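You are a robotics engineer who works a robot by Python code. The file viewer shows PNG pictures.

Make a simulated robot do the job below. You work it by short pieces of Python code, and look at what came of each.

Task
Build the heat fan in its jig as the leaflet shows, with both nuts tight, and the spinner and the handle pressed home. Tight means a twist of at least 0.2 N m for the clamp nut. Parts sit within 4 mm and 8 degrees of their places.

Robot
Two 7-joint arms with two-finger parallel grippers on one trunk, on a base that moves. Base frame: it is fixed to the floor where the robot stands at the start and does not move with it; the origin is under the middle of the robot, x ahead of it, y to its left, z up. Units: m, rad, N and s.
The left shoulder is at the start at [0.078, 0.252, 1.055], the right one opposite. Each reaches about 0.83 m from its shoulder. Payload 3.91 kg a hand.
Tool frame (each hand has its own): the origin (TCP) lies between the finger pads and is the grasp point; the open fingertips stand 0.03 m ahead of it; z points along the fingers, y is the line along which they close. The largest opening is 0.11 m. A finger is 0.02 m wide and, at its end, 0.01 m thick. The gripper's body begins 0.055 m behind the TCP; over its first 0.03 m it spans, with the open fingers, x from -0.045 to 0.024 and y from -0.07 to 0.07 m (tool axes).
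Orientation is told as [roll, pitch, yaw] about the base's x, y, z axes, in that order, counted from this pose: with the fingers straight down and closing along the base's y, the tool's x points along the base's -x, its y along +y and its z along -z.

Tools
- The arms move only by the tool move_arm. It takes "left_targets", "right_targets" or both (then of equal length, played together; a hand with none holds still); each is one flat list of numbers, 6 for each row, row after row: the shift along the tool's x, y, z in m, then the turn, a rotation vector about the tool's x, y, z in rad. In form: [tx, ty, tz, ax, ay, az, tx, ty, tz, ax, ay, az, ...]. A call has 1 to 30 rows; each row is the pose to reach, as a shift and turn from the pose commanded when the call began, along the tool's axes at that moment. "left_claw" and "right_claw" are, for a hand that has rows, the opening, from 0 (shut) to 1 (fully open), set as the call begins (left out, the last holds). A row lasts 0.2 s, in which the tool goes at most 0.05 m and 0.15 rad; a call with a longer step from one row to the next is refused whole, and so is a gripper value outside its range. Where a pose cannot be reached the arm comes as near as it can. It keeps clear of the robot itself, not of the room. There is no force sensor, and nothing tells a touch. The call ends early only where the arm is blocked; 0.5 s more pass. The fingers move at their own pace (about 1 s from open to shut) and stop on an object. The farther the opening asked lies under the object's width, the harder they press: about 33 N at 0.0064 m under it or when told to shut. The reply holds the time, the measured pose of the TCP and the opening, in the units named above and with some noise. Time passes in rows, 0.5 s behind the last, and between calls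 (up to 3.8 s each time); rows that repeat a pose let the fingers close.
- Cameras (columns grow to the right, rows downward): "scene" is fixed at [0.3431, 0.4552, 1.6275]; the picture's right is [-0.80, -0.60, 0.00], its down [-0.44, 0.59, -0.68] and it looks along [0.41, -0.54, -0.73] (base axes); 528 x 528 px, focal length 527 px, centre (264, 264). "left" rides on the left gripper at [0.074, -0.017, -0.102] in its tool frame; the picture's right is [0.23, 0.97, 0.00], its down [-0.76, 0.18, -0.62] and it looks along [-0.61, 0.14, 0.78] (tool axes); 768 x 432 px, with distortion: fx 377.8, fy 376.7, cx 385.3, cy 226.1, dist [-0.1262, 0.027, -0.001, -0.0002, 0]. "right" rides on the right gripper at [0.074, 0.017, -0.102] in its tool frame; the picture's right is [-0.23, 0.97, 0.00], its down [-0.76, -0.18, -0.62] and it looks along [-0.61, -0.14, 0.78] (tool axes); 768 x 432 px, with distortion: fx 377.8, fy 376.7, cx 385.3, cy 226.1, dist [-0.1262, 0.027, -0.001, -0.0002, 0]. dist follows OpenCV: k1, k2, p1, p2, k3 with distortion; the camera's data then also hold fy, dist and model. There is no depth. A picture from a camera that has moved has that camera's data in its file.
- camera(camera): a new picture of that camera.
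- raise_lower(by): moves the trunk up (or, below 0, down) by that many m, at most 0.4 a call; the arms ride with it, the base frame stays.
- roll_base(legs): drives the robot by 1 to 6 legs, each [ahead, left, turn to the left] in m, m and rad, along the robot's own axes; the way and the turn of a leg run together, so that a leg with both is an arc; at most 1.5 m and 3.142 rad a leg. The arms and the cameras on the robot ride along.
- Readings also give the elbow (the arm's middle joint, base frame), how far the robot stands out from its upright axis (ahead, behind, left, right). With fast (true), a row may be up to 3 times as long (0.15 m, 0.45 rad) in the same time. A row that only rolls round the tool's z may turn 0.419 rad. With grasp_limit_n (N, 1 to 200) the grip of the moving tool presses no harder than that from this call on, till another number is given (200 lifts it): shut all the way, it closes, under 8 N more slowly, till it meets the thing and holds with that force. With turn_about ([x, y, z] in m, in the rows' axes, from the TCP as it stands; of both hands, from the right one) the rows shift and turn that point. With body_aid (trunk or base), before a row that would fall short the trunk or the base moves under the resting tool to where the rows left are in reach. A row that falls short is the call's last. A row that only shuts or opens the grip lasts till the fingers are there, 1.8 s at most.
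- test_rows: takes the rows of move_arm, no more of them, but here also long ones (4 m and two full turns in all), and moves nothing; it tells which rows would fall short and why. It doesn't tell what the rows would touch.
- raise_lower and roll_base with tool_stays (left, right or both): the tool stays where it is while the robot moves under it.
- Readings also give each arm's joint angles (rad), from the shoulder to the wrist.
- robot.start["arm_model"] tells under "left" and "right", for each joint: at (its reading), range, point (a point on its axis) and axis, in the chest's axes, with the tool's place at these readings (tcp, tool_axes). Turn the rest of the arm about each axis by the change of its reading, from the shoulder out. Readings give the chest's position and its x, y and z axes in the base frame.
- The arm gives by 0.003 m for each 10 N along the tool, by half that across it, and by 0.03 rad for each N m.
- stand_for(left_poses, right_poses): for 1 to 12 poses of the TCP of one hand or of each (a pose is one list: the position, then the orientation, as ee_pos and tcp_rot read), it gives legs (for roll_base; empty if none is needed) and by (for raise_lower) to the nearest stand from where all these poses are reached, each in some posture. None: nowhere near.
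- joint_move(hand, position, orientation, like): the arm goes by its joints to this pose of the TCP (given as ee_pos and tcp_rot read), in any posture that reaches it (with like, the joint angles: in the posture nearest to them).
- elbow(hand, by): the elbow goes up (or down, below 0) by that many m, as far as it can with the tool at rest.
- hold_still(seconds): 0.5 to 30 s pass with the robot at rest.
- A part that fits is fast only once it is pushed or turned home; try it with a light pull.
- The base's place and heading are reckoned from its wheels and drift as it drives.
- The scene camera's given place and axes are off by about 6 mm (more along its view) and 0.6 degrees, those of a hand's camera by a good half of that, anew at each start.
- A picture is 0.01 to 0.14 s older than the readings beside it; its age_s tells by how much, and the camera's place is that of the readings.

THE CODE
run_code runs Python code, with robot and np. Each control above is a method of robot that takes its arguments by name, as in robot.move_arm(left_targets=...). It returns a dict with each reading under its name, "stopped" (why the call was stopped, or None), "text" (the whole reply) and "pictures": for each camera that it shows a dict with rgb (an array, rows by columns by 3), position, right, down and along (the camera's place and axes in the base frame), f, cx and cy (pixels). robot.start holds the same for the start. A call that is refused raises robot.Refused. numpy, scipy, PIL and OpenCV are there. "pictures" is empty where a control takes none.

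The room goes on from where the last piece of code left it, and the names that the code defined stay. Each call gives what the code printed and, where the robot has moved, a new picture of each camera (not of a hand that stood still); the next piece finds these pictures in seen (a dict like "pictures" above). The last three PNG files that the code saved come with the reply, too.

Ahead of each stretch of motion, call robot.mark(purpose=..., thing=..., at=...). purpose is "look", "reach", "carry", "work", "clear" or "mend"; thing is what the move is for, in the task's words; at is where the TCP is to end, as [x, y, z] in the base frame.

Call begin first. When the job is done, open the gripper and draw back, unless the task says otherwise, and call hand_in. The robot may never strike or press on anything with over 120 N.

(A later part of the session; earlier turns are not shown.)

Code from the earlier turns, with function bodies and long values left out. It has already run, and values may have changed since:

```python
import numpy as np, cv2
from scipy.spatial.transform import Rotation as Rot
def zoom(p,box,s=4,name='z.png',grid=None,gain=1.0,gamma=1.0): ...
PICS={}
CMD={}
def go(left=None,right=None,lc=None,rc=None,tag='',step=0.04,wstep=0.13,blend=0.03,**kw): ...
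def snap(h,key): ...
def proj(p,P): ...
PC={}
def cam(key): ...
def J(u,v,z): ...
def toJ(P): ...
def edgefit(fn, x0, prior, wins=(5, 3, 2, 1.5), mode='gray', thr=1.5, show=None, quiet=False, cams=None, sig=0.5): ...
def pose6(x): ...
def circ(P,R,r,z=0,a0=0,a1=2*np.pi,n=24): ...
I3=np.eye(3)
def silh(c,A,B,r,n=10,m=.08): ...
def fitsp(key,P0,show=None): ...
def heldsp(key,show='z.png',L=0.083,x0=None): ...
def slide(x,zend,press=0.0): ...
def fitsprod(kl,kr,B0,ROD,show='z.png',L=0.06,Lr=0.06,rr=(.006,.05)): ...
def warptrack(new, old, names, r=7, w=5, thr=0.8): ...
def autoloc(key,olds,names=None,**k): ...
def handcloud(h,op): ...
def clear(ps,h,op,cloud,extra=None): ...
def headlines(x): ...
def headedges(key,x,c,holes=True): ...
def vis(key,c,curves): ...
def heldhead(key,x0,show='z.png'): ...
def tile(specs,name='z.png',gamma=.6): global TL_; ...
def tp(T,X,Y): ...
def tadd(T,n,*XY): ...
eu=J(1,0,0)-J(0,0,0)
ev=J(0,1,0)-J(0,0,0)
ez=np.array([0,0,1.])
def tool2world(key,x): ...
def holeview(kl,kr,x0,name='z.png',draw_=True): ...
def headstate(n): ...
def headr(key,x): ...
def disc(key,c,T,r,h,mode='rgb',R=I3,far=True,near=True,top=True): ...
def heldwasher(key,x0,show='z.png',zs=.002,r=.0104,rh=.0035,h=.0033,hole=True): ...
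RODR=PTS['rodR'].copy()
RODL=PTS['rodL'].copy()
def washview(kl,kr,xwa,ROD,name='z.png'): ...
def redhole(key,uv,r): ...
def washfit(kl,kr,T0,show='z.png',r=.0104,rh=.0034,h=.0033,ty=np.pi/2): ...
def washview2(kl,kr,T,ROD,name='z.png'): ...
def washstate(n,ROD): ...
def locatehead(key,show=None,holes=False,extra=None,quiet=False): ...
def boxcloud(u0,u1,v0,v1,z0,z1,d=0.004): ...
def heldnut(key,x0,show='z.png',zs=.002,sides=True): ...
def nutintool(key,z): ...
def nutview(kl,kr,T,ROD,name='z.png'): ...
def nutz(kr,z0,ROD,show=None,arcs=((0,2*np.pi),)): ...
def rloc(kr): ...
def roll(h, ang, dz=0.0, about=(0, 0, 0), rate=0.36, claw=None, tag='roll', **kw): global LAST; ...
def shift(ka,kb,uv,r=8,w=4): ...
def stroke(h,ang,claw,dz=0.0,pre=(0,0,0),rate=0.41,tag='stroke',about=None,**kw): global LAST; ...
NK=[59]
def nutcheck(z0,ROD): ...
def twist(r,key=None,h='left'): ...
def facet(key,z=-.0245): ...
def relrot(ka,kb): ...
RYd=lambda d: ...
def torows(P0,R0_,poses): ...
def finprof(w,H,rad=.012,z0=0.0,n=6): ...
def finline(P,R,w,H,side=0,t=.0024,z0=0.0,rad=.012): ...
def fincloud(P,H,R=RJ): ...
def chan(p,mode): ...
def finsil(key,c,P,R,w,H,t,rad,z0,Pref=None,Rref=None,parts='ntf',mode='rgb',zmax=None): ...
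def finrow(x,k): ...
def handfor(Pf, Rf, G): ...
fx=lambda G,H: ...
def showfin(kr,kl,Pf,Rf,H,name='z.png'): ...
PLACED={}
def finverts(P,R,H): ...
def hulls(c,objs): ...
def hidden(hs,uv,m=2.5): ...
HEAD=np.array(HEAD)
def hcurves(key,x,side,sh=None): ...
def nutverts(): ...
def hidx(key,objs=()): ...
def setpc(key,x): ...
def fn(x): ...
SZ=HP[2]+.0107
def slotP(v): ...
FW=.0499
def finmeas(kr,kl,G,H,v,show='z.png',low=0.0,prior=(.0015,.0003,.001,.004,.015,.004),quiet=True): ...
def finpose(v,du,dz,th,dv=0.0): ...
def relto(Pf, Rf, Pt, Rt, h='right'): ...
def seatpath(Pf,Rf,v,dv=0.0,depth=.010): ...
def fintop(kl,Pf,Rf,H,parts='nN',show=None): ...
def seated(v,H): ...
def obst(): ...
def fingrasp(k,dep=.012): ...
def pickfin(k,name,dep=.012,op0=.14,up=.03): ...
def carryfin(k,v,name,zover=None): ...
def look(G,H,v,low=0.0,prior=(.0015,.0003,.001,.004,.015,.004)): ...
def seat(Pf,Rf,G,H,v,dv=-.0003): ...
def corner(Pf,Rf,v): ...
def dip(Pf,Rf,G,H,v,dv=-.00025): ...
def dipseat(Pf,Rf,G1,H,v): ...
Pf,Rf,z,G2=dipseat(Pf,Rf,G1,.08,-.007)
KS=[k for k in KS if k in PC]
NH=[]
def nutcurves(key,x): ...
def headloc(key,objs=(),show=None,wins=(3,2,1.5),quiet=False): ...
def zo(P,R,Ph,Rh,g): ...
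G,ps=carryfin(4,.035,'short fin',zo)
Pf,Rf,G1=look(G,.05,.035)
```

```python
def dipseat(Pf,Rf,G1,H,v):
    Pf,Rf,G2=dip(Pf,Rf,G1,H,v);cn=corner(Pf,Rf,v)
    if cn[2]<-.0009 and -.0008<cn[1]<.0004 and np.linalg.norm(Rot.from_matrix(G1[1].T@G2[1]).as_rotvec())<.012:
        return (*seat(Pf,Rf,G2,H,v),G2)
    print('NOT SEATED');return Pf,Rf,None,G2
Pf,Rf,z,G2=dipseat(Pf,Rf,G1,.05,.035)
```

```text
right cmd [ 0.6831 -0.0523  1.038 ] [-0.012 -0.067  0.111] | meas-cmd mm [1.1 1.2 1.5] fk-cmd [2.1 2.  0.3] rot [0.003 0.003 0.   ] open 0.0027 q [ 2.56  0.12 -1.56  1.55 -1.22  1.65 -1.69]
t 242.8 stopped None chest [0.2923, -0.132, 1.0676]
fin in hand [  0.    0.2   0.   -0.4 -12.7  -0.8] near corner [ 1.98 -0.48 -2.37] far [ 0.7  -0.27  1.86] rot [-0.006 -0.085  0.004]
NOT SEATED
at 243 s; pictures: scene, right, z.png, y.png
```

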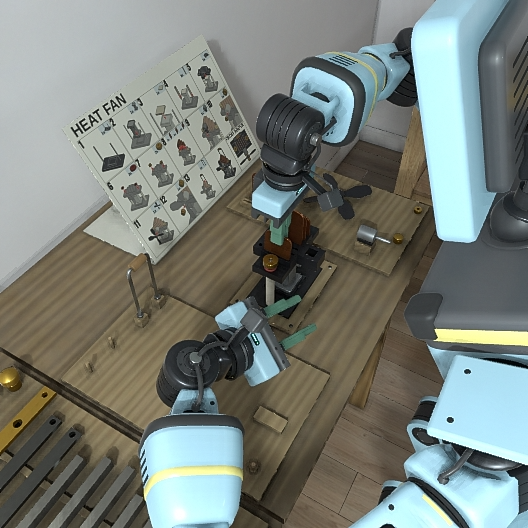

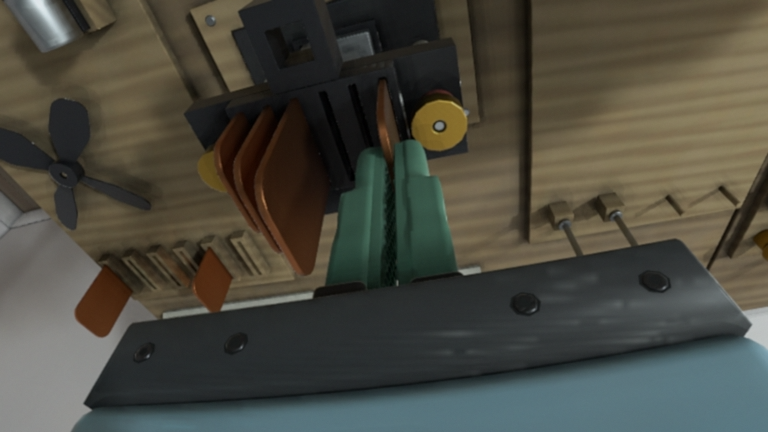

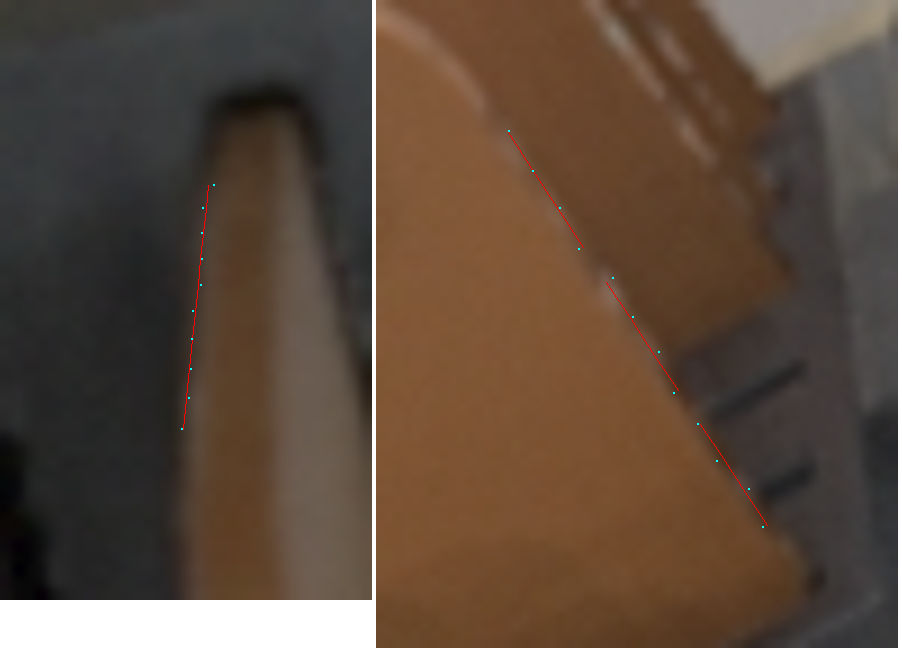

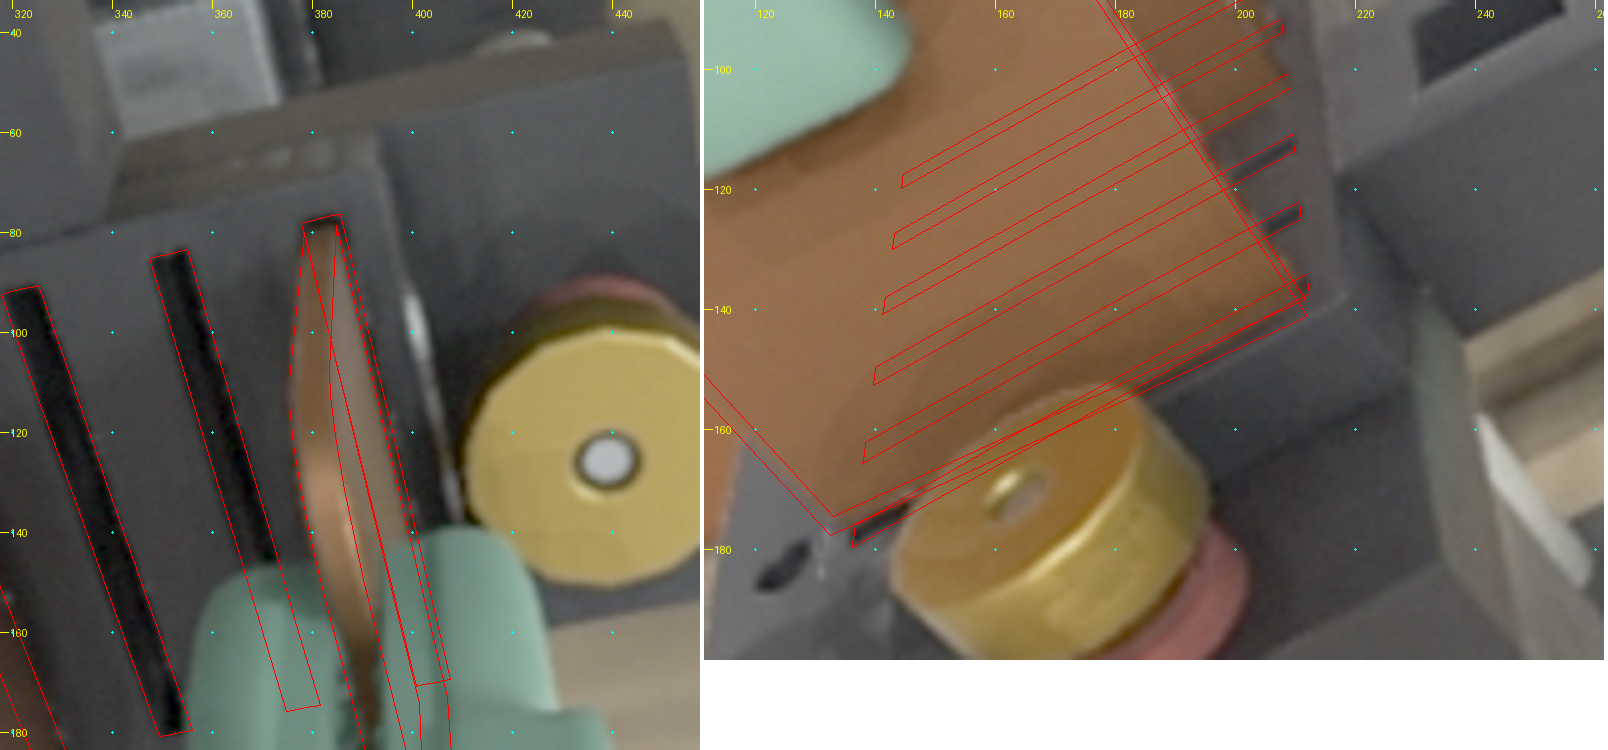

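```python
c=cam('r%d'%(NK[0]-1));Pf,Rf=c['P']+c['R']@G1[0],c['R']@G1[1];print(corner(Pf,Rf,.035)*1e3)
Pf,Rf,z=seat(Pf,Rf,G1,.05,.035,dv=-.0004)
```

```text
[ 1.9079 -0.6829 -2.0548]
right cmd [ 0.6866 -0.0519  1.0258] [-0.01   0.004  0.106] | meas-cmd mm [0.5 1.9 3.7] fk-cmd [1.9 1.9 2.2] rot [-0.001 -0.002 -0.003] open 0.0027 q [ 2.52  0.12 -1.56  1.5  -1.19  1.66 -1.72]
t 244.3 stopped None chest [0.2921, -0.1321, 1.0677]
fin in hand [ 0.1  0.1 -0.  -0.4 -2.1 -0.6] near corner [  0.62  -0.27 -10.89] far [ -0.48  -0.35 -10.51] rot [-0.008 -0.008 -0.002]
top above block 37.81 [-0.3 -1.3 -1. ]
at 244 s; pictures: scene, right, y.png, z.png
```

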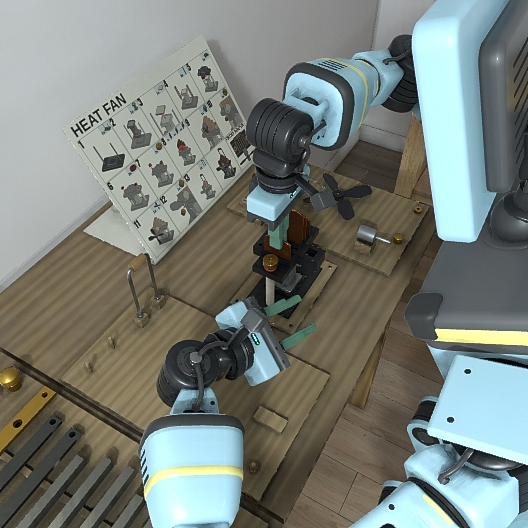

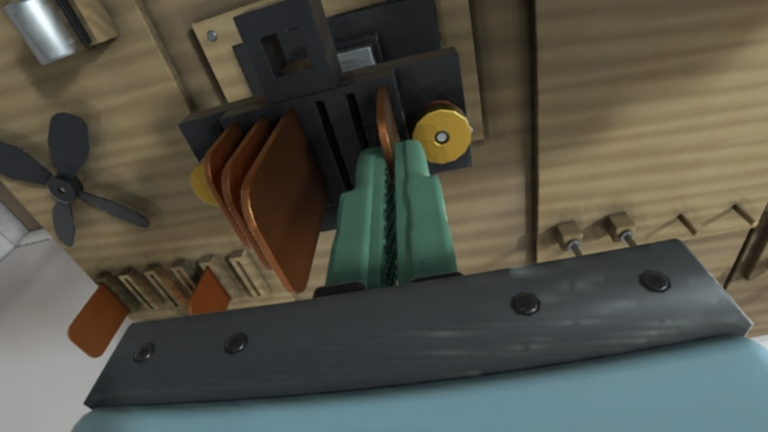

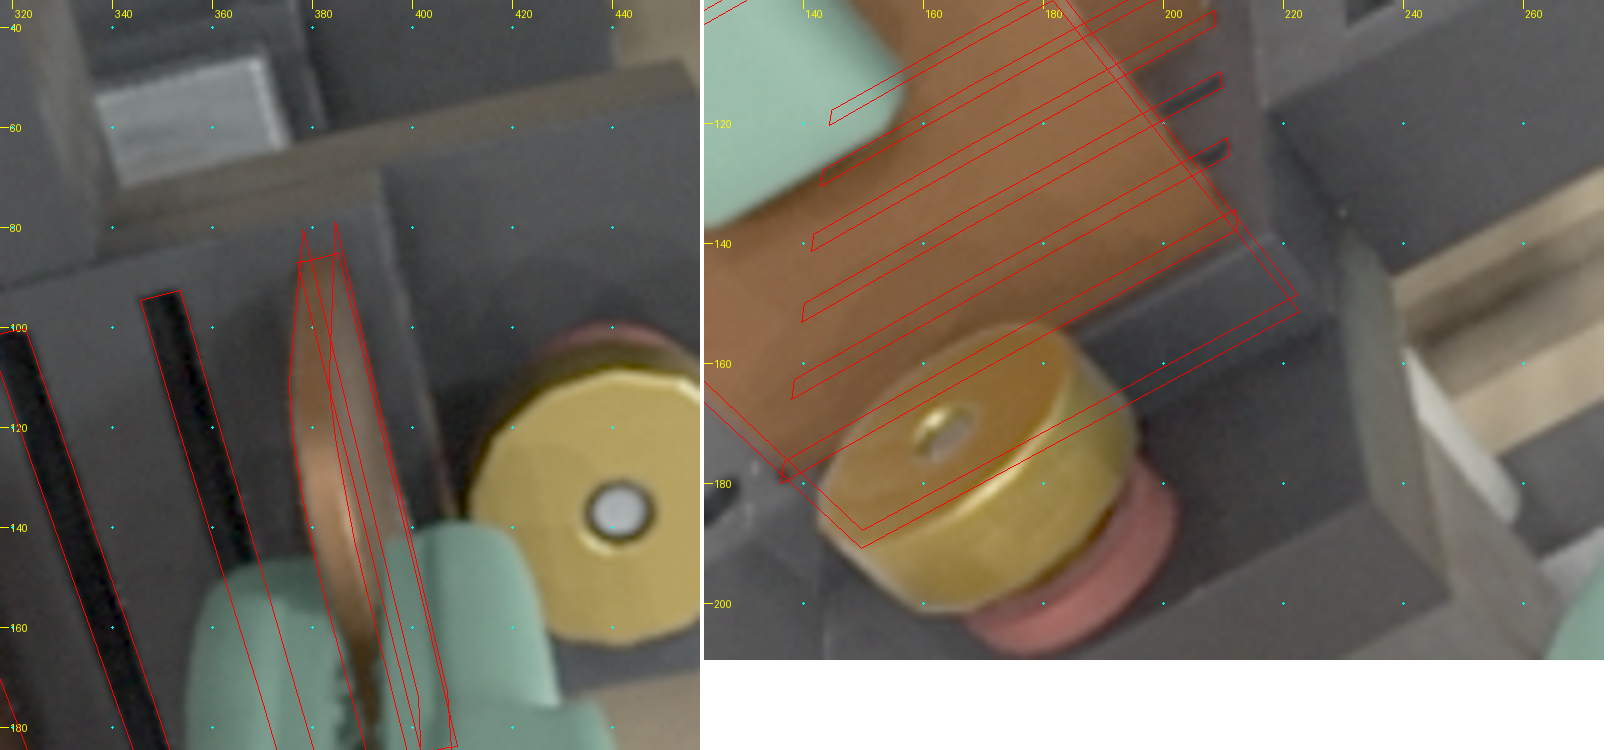

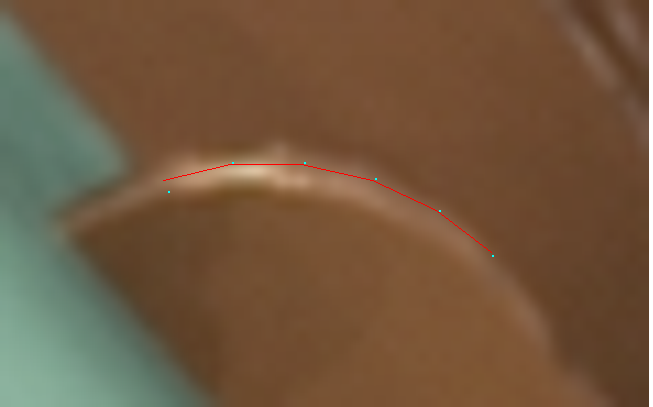

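```python
PLACED[.035]=seated(.035,.05)
c=pickfin(1,'medium fin')
```

```text
[5, 21, 17, 14, 37, 74, 99, 113, 126, 126, 107, 94, 88]
right cmd [ 0.6866 -0.0519  1.0258] [-0.01   0.004  0.106] | meas-cmd mm [1.1 1.2 0.2] fk-cmd [2.1 2.  0.8] rot [ 0.007  0.003 -0.005] open 0.0155 q [ 2.52  0.12 -1.56  1.51 -1.19  1.66 -1.72]
t 244.9 stopped None chest [0.2922, -0.132, 1.0676]
right cmd [ 0.875  -0.2562  0.942 ] [0.    0.    0.099] | meas-cmd mm [0.  0.8 1.2] fk-cmd [-0.7  0.4  0. ] rot [ 0.006  0.003 -0.003] open 0.0155 q [ 2.3   0.48 -1.64  1.23 -1.43  1.62 -2.37]
t 248.0 stopped None chest [0.2895, -0.133, 1.0712]
at 248 s; pictures: scene, right, z.png
```

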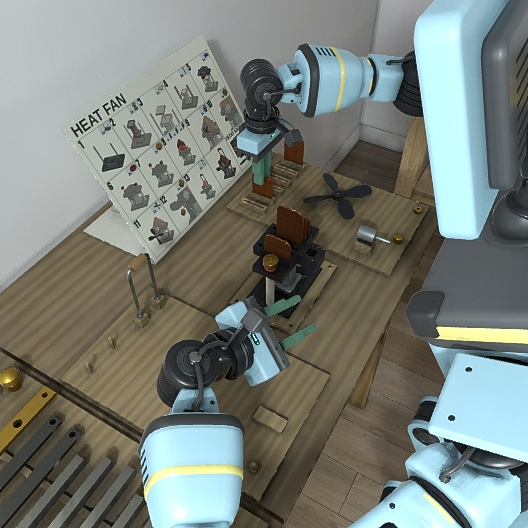

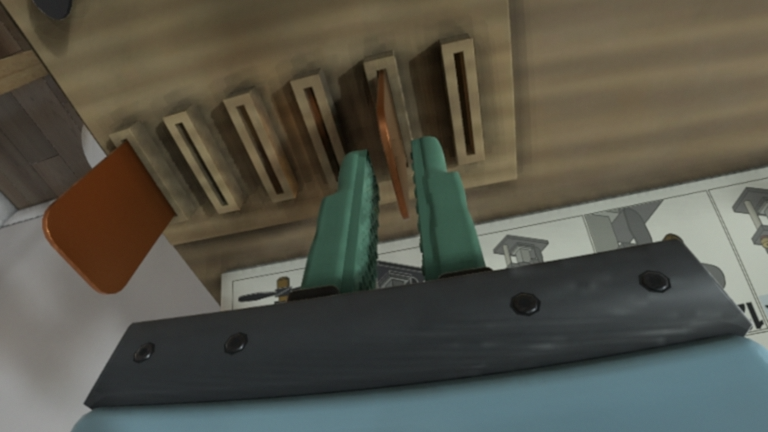

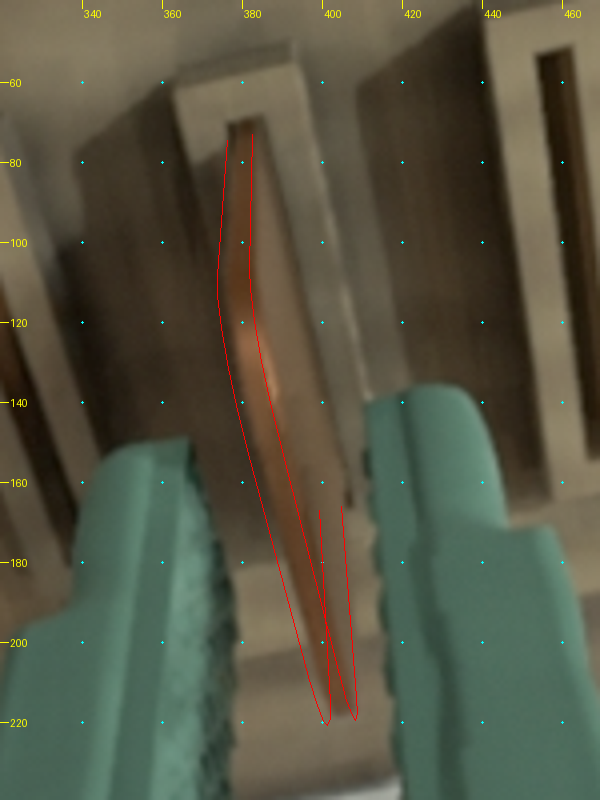

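```python
FF=[np.array([.0008,.0012,0]),np.array([.002,.002,-.003])]
def zo(P,R,Ph,Rh,g):
    return [(P+.045*ez,R,.025,.012),(J(.125,-.08,1.07),R,.045,.04),(J(.07,.021,1.115),Rh,.045,.025),(Ph+.035*ez+.005*eu,Rh,.035,.015),(Ph,Rh,.014)]
G,ps=carryfin(1,.021,'medium fin',zo)
Pf,Rf,G1=look(G,.065,.021,prior=(.0015,.0003,.001,.004,.006,.004))
```

```text
right cmd [ 0.875  -0.2562  0.942 ] [0.    0.    0.099] | meas-cmd mm [0.1 0.9 0.9] fk-cmd [-0.7  0.4 -0.8] rot [ 0.006  0.003 -0.003] open 0.0023 q [ 2.3   0.48 -1.64  1.23 -1.43  1.62 -2.37]
t 248.8 stopped None chest [0.2896, -0.133, 1.0712]
G [-0.5441  0.     82.8593]
[98, 118, 127, 103, 80, 56, 47, 32, 16, 13, 13, 9, 2]
right cmd [ 0.6856 -0.0659  1.0577] [-0.006 -0.072  0.114] | meas-cmd mm [-0.5  0.7 -0.1] fk-cmd [0.3 0.8 0.7] rot [ 0.002  0.006 -0.004] open 0.0027 q [ 2.58  0.16 -1.53  1.56 -1.2   1.68 -1.71]
t 251.9 stopped None chest [0.2915, -0.1321, 1.0675]
fin in hand [-1.2 -0.1  1.7 -0.4 -0.1  1.2] near corner [ 0.69 -1.28  5.23] far [-0.52 -1.34  8.55] rot [-0.007 -0.066 -0.001]
at 252 s; pictures: scene, right, z.png, y.png
```

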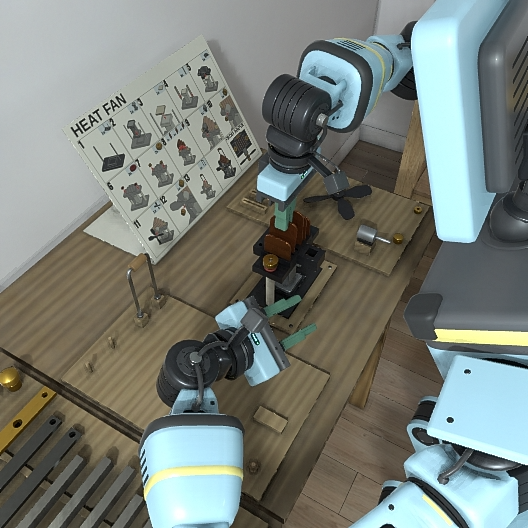

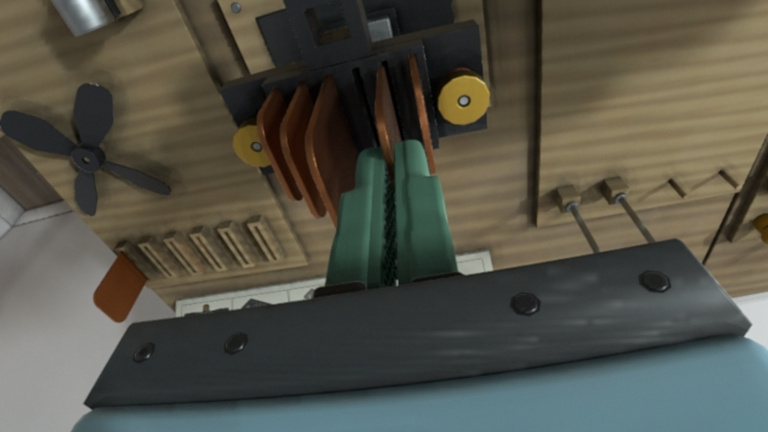

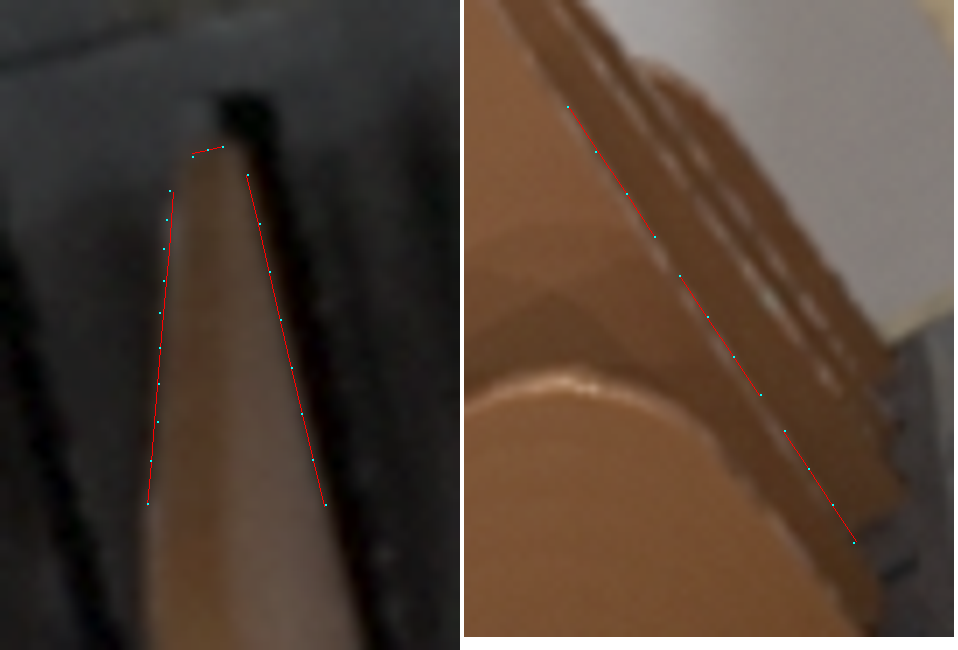

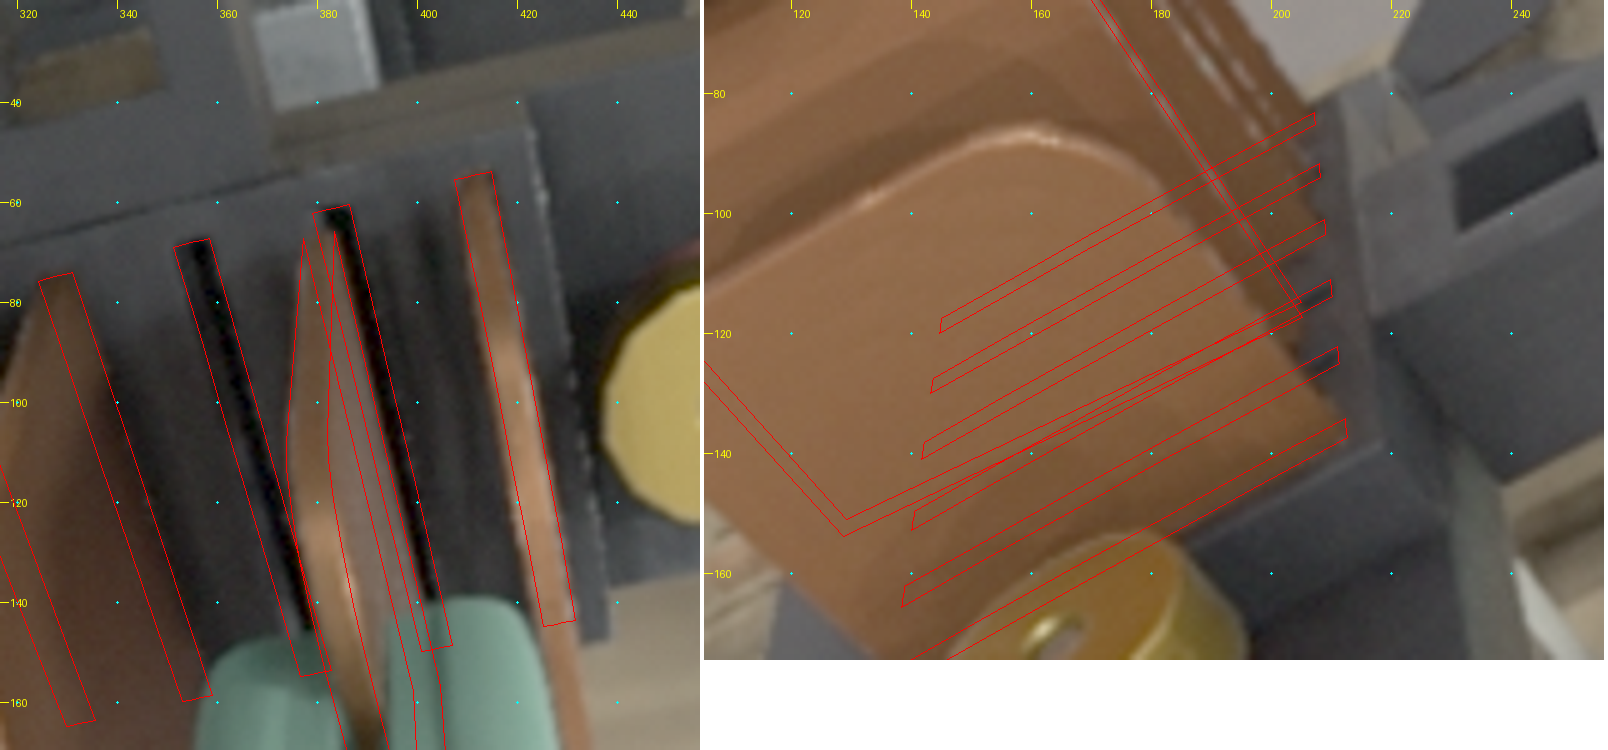

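```python
n=NK[0]-1;z=fintop('l%d'%n,Pf,Rf,.065,parts='N',show='z.png')
print((Pf+Rf@[0,0,.065])[2]-SZ)
zoom(PICS['l%d'%n],(185,100,225,140),16,'y.png',grid=5,gamma=.55)
print(proj(cam('l%d'%n),Pf+Rf@[-FW/2,.0015,0]),proj(cam('l%d'%n),Pf+Rf@[-FW/2,.0015,-.002]))
```

```text
top above block 70.20 [ 0.3 -1.5  1.1]
0.0716588573617043
[[205.2109 117.4099]] [[207.0506 120.137 ]]
at 252 s; pictures: z.png, y.png
```

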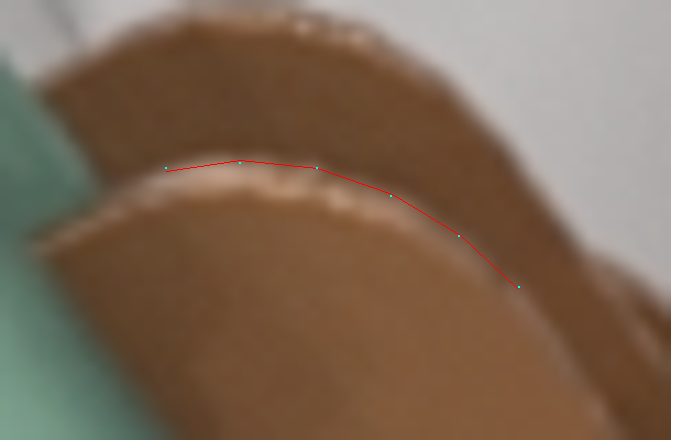

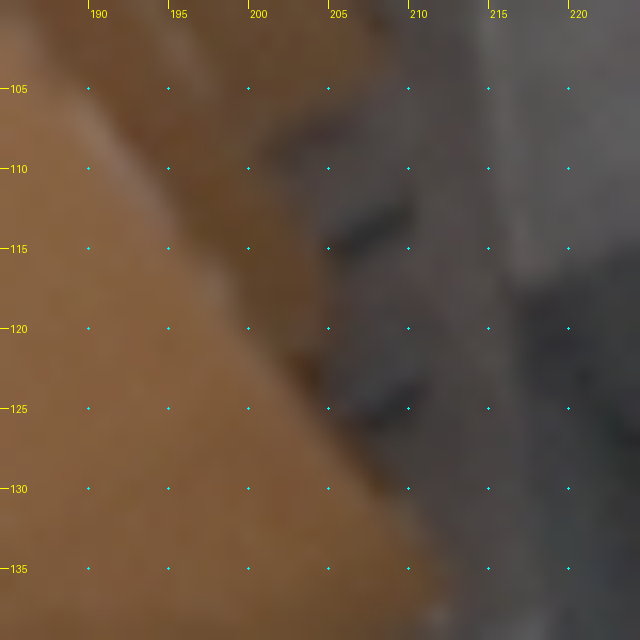

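```python
Pf=Pf+Rf@[.0006,0,-.0015];c=cam('r%d'%n);G1=(c['R'].T@(Pf-c['P']),c['R'].T@Rf);print(corner(Pf,Rf,.021)*1e3)
def look(G,H,v,low=0.0,prior=(.0015,.0003,.001,.004,.005,.004)):
    n=NK[0];NK[0]+=1;kr,kl='r%d'%n,'l%d'%n;snap('right',kr);snap('left',kl)
    if low: prior=(.0004,.0002,.0003,.002,.002,.002)
    Pf,Rf,Gn=finmeas(kr,kl,G,H,v,low=low,prior=prior);showfin(kr,kl,Pf,Rf,H,'y.png');return Pf,Rf,Gn
Pf,Rf,G2=dip(Pf,Rf,G1,.065,.021)
```

```text
[ 1.3929 -1.3106  3.7747]
right cmd [ 0.6858 -0.0651  1.052 ] [-0.003 -0.075  0.116] | meas-cmd mm [0.7 1.4 2.8] fk-cmd [1.1 0.4 3.7] rot [ 0.004  0.001 -0.006] open 0.0027 q [ 2.58  0.17 -1.53  1.57 -1.21  1.67 -1.7 ]
t 252.6 stopped None chest [0.2912, -0.1323, 1.0676]
fin in hand [-1.3 -0.2  0.  -0.9  0.9  0.3] near corner [ 1.59 -0.35 -0.01] far [ 0.35 -0.33  3.65] rot [-0.001 -0.073  0.   ]
at 253 s; pictures: scene, z.png, y.png
```

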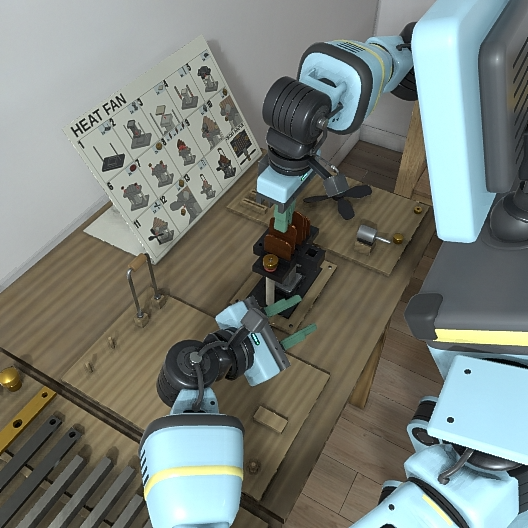

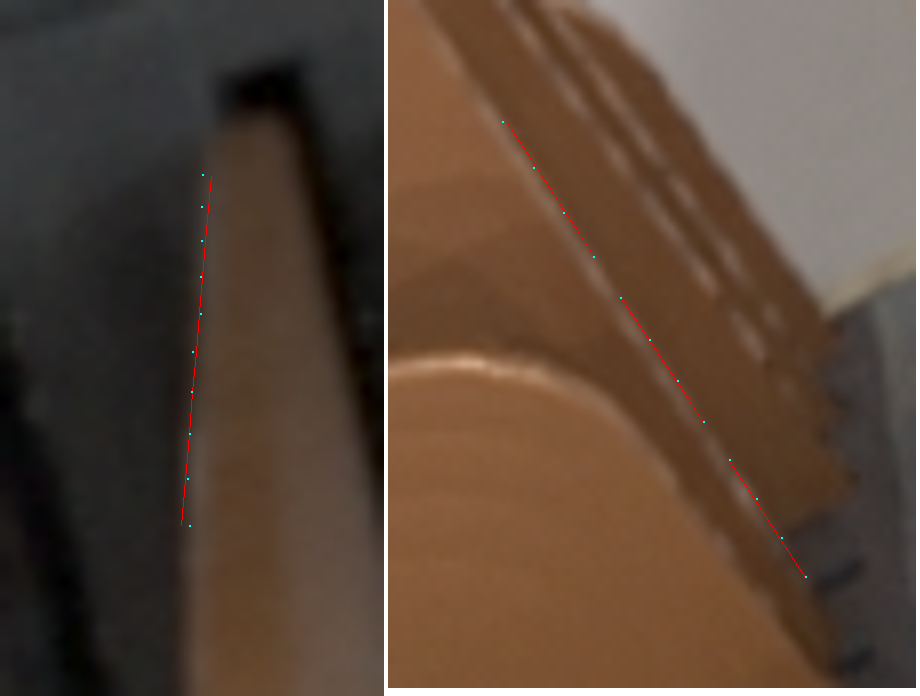

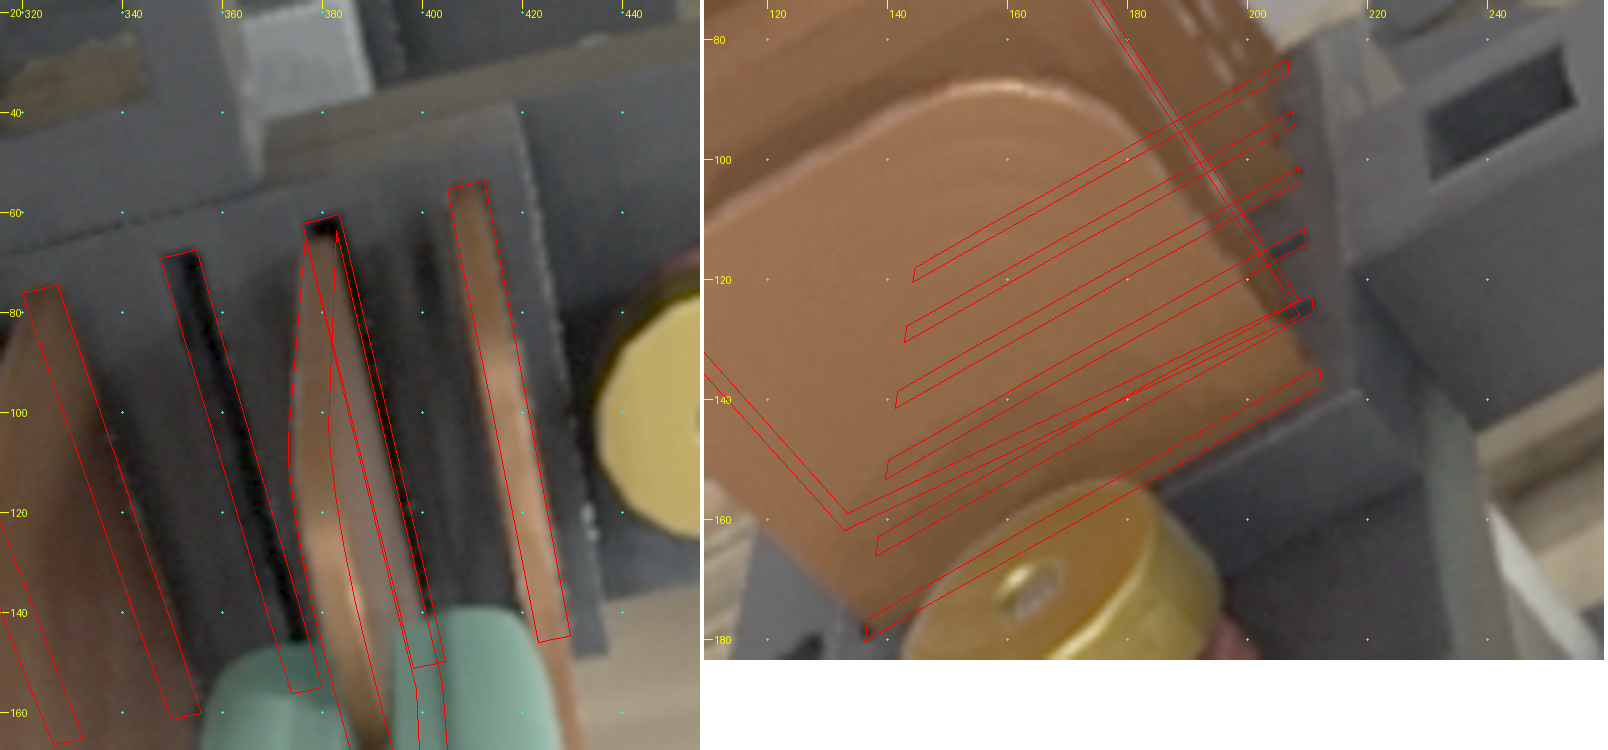

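```python
P,R=CMD['right']
go(right=[(P+.002*ez+.0006*ev+.0003*eu,R,.003,0),(P+.0006*ev+.0003*eu,R,.003)],tag='dip')
Pf,Rf,G2=look(G2,.065,.021,low=.003)
```

```text
right cmd [ 0.686  -0.0644  1.052 ] [-0.003 -0.075  0.116] | meas-cmd mm [-0.1  1.3  3.4] fk-cmd [0.8 1.  3.8] rot [ 0.002  0.002 -0.006] open 0.0027 q [ 2.58  0.16 -1.53  1.56 -1.21  1.67 -1.7 ]
t 253.2 stopped None chest [0.2912, -0.1323, 1.0676]
fin in hand [ 0.  -0.2  0.  -1.2  1.1  0.3] near corner [ 1.56 -0.02 -0.06] far [0.34 0.02 3.46] rot [-0.004 -0.07   0.001]
at 253 s; pictures: scene, z.png, y.png
```

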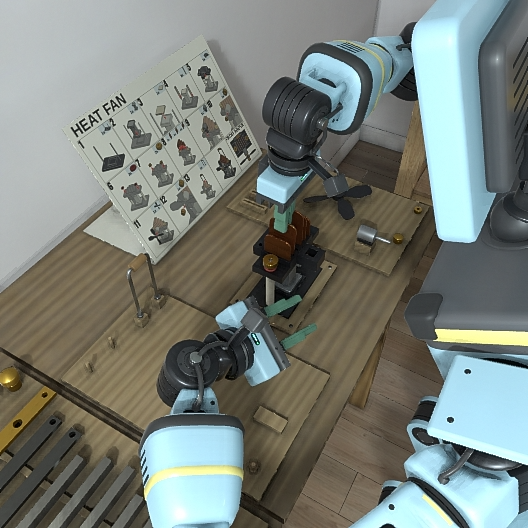

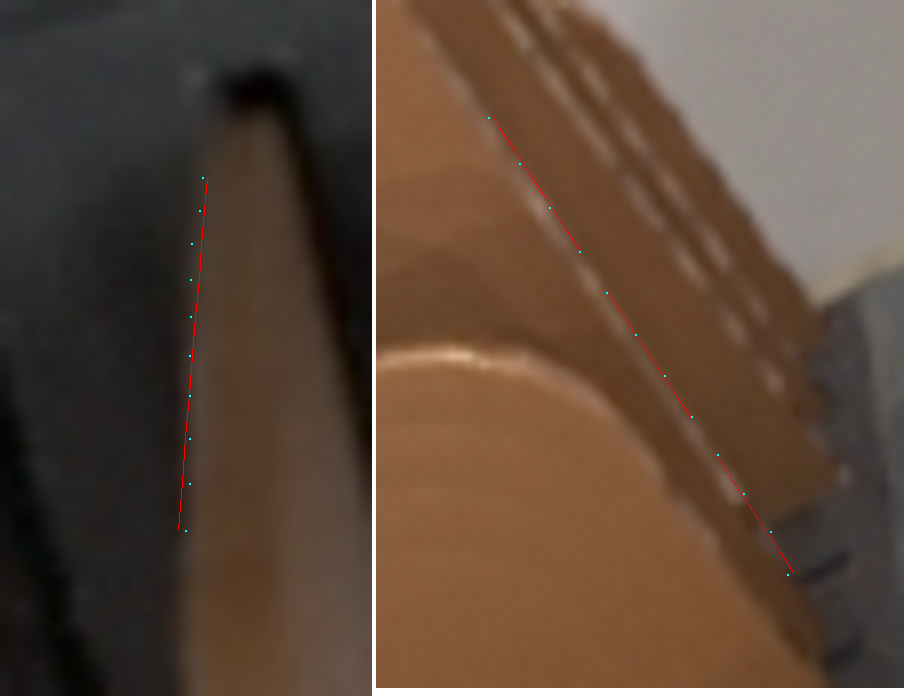

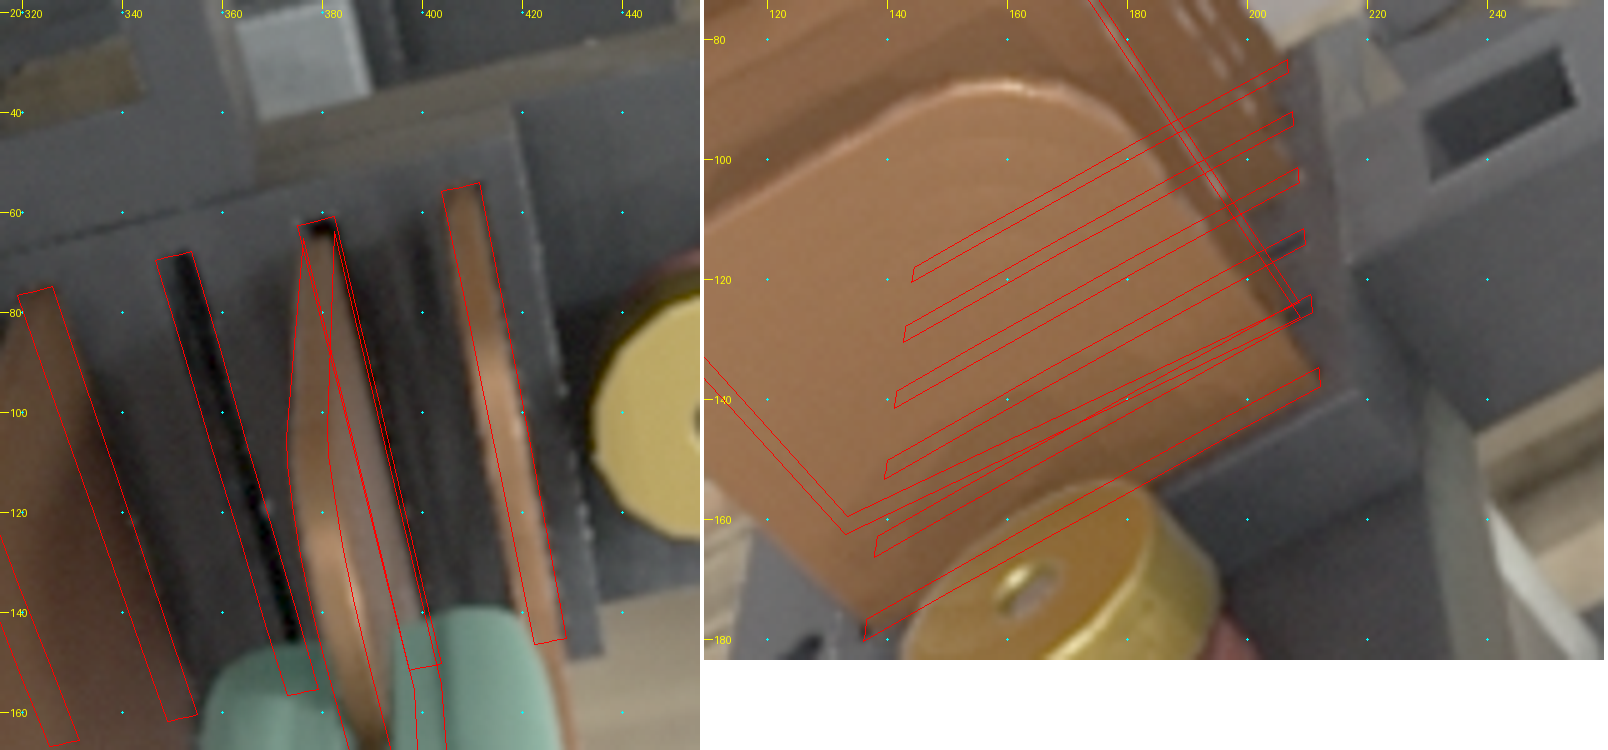

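```python
P,R=CMD['right']
robot.mark(purpose='mend',thing='medium fin',at=(P+.004*ez).tolist())
go(right=[(P+.004*ez+.0003*eu,R,.004)],tag='ease')
Pf,Rf,G2=look(G2,.065,.021,prior=(.0005,.0004,.0003,.004,.003,.004))
```

```text
right cmd [ 0.6863 -0.0644  1.056 ] [-0.003 -0.075  0.116] | meas-cmd mm [-0.2  1.3 -0.2] fk-cmd [0.7 0.9 0.3] rot [ 0.005  0.003 -0.005] open 0.0027 q [ 2.58  0.16 -1.53  1.56 -1.21  1.67 -1.7 ]
t 253.9 stopped None chest [0.2914, -0.1321, 1.0675]
fin in hand [ 0.2 -0.1  0.2 -7.   0.  -0.9] near corner [1.98 0.26 0.68] far [0.76 0.25 4.21] rot [-0.007 -0.071 -0.   ]
at 254 s; pictures: scene, z.png, y.png
```

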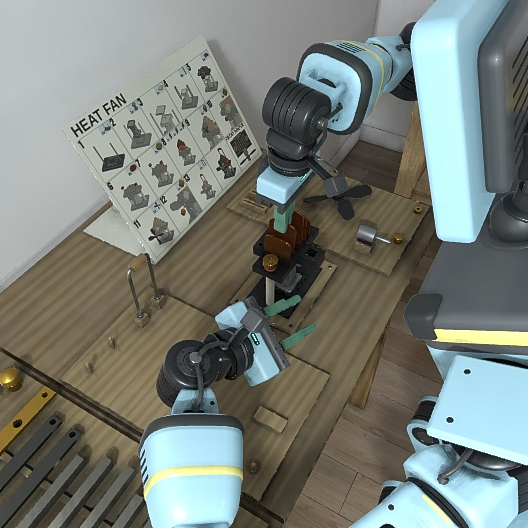

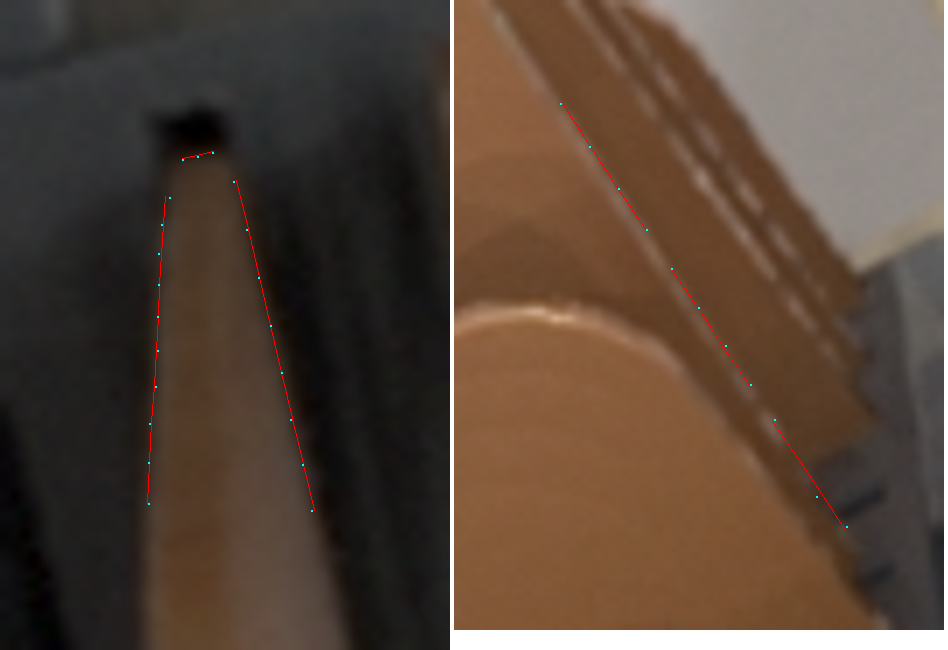

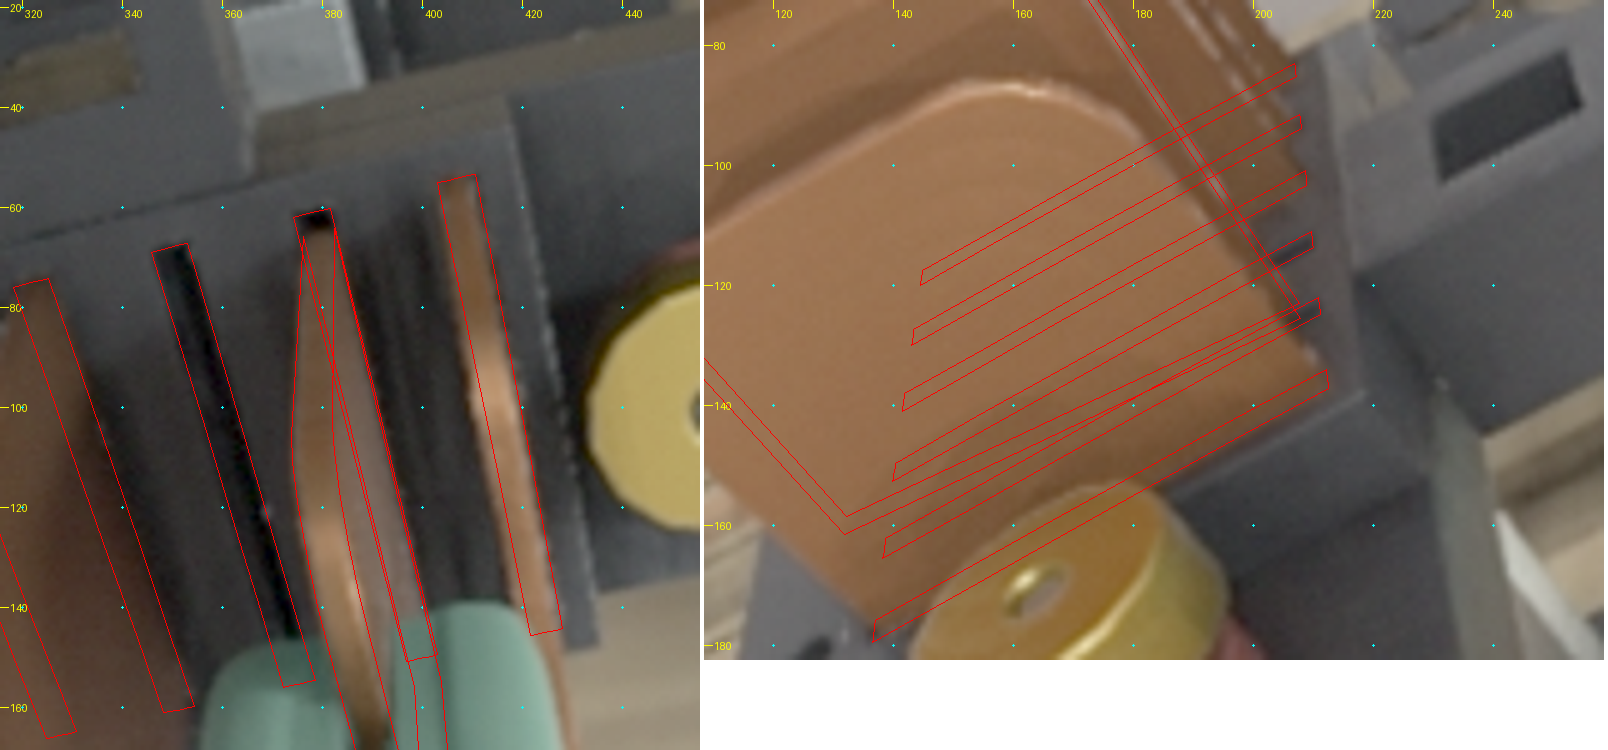

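```python
P,R=CMD['right']
robot.mark(purpose='carry',thing='medium fin',at=(P-.013*ez).tolist())
go(right=[(P-.003*ez,R,.003)],tag='dip')
Pf,Rf,G3=look(G2,.065,.021,low=.003)
```

```text
right cmd [ 0.6863 -0.0644  1.053 ] [-0.003 -0.075  0.116] | meas-cmd mm [-0.7 -0.6  0.6] fk-cmd [0.3 1.1 0.6] rot [ 0.005  0.003 -0.005] open 0.0027 q [ 2.57  0.16 -1.53  1.57 -1.21  1.67 -1.7 ]
t 254.4 stopped None chest [0.2914, -0.1321, 1.0675]
fin in hand [-0.2  0.1 -0.  -0.   0.2 -0.3] near corner [ 1.93  0.38 -1.47] far [0.71 0.35 2.04] rot [-0.008 -0.07  -0.001]
at 254 s; pictures: scene, z.png, y.png
```

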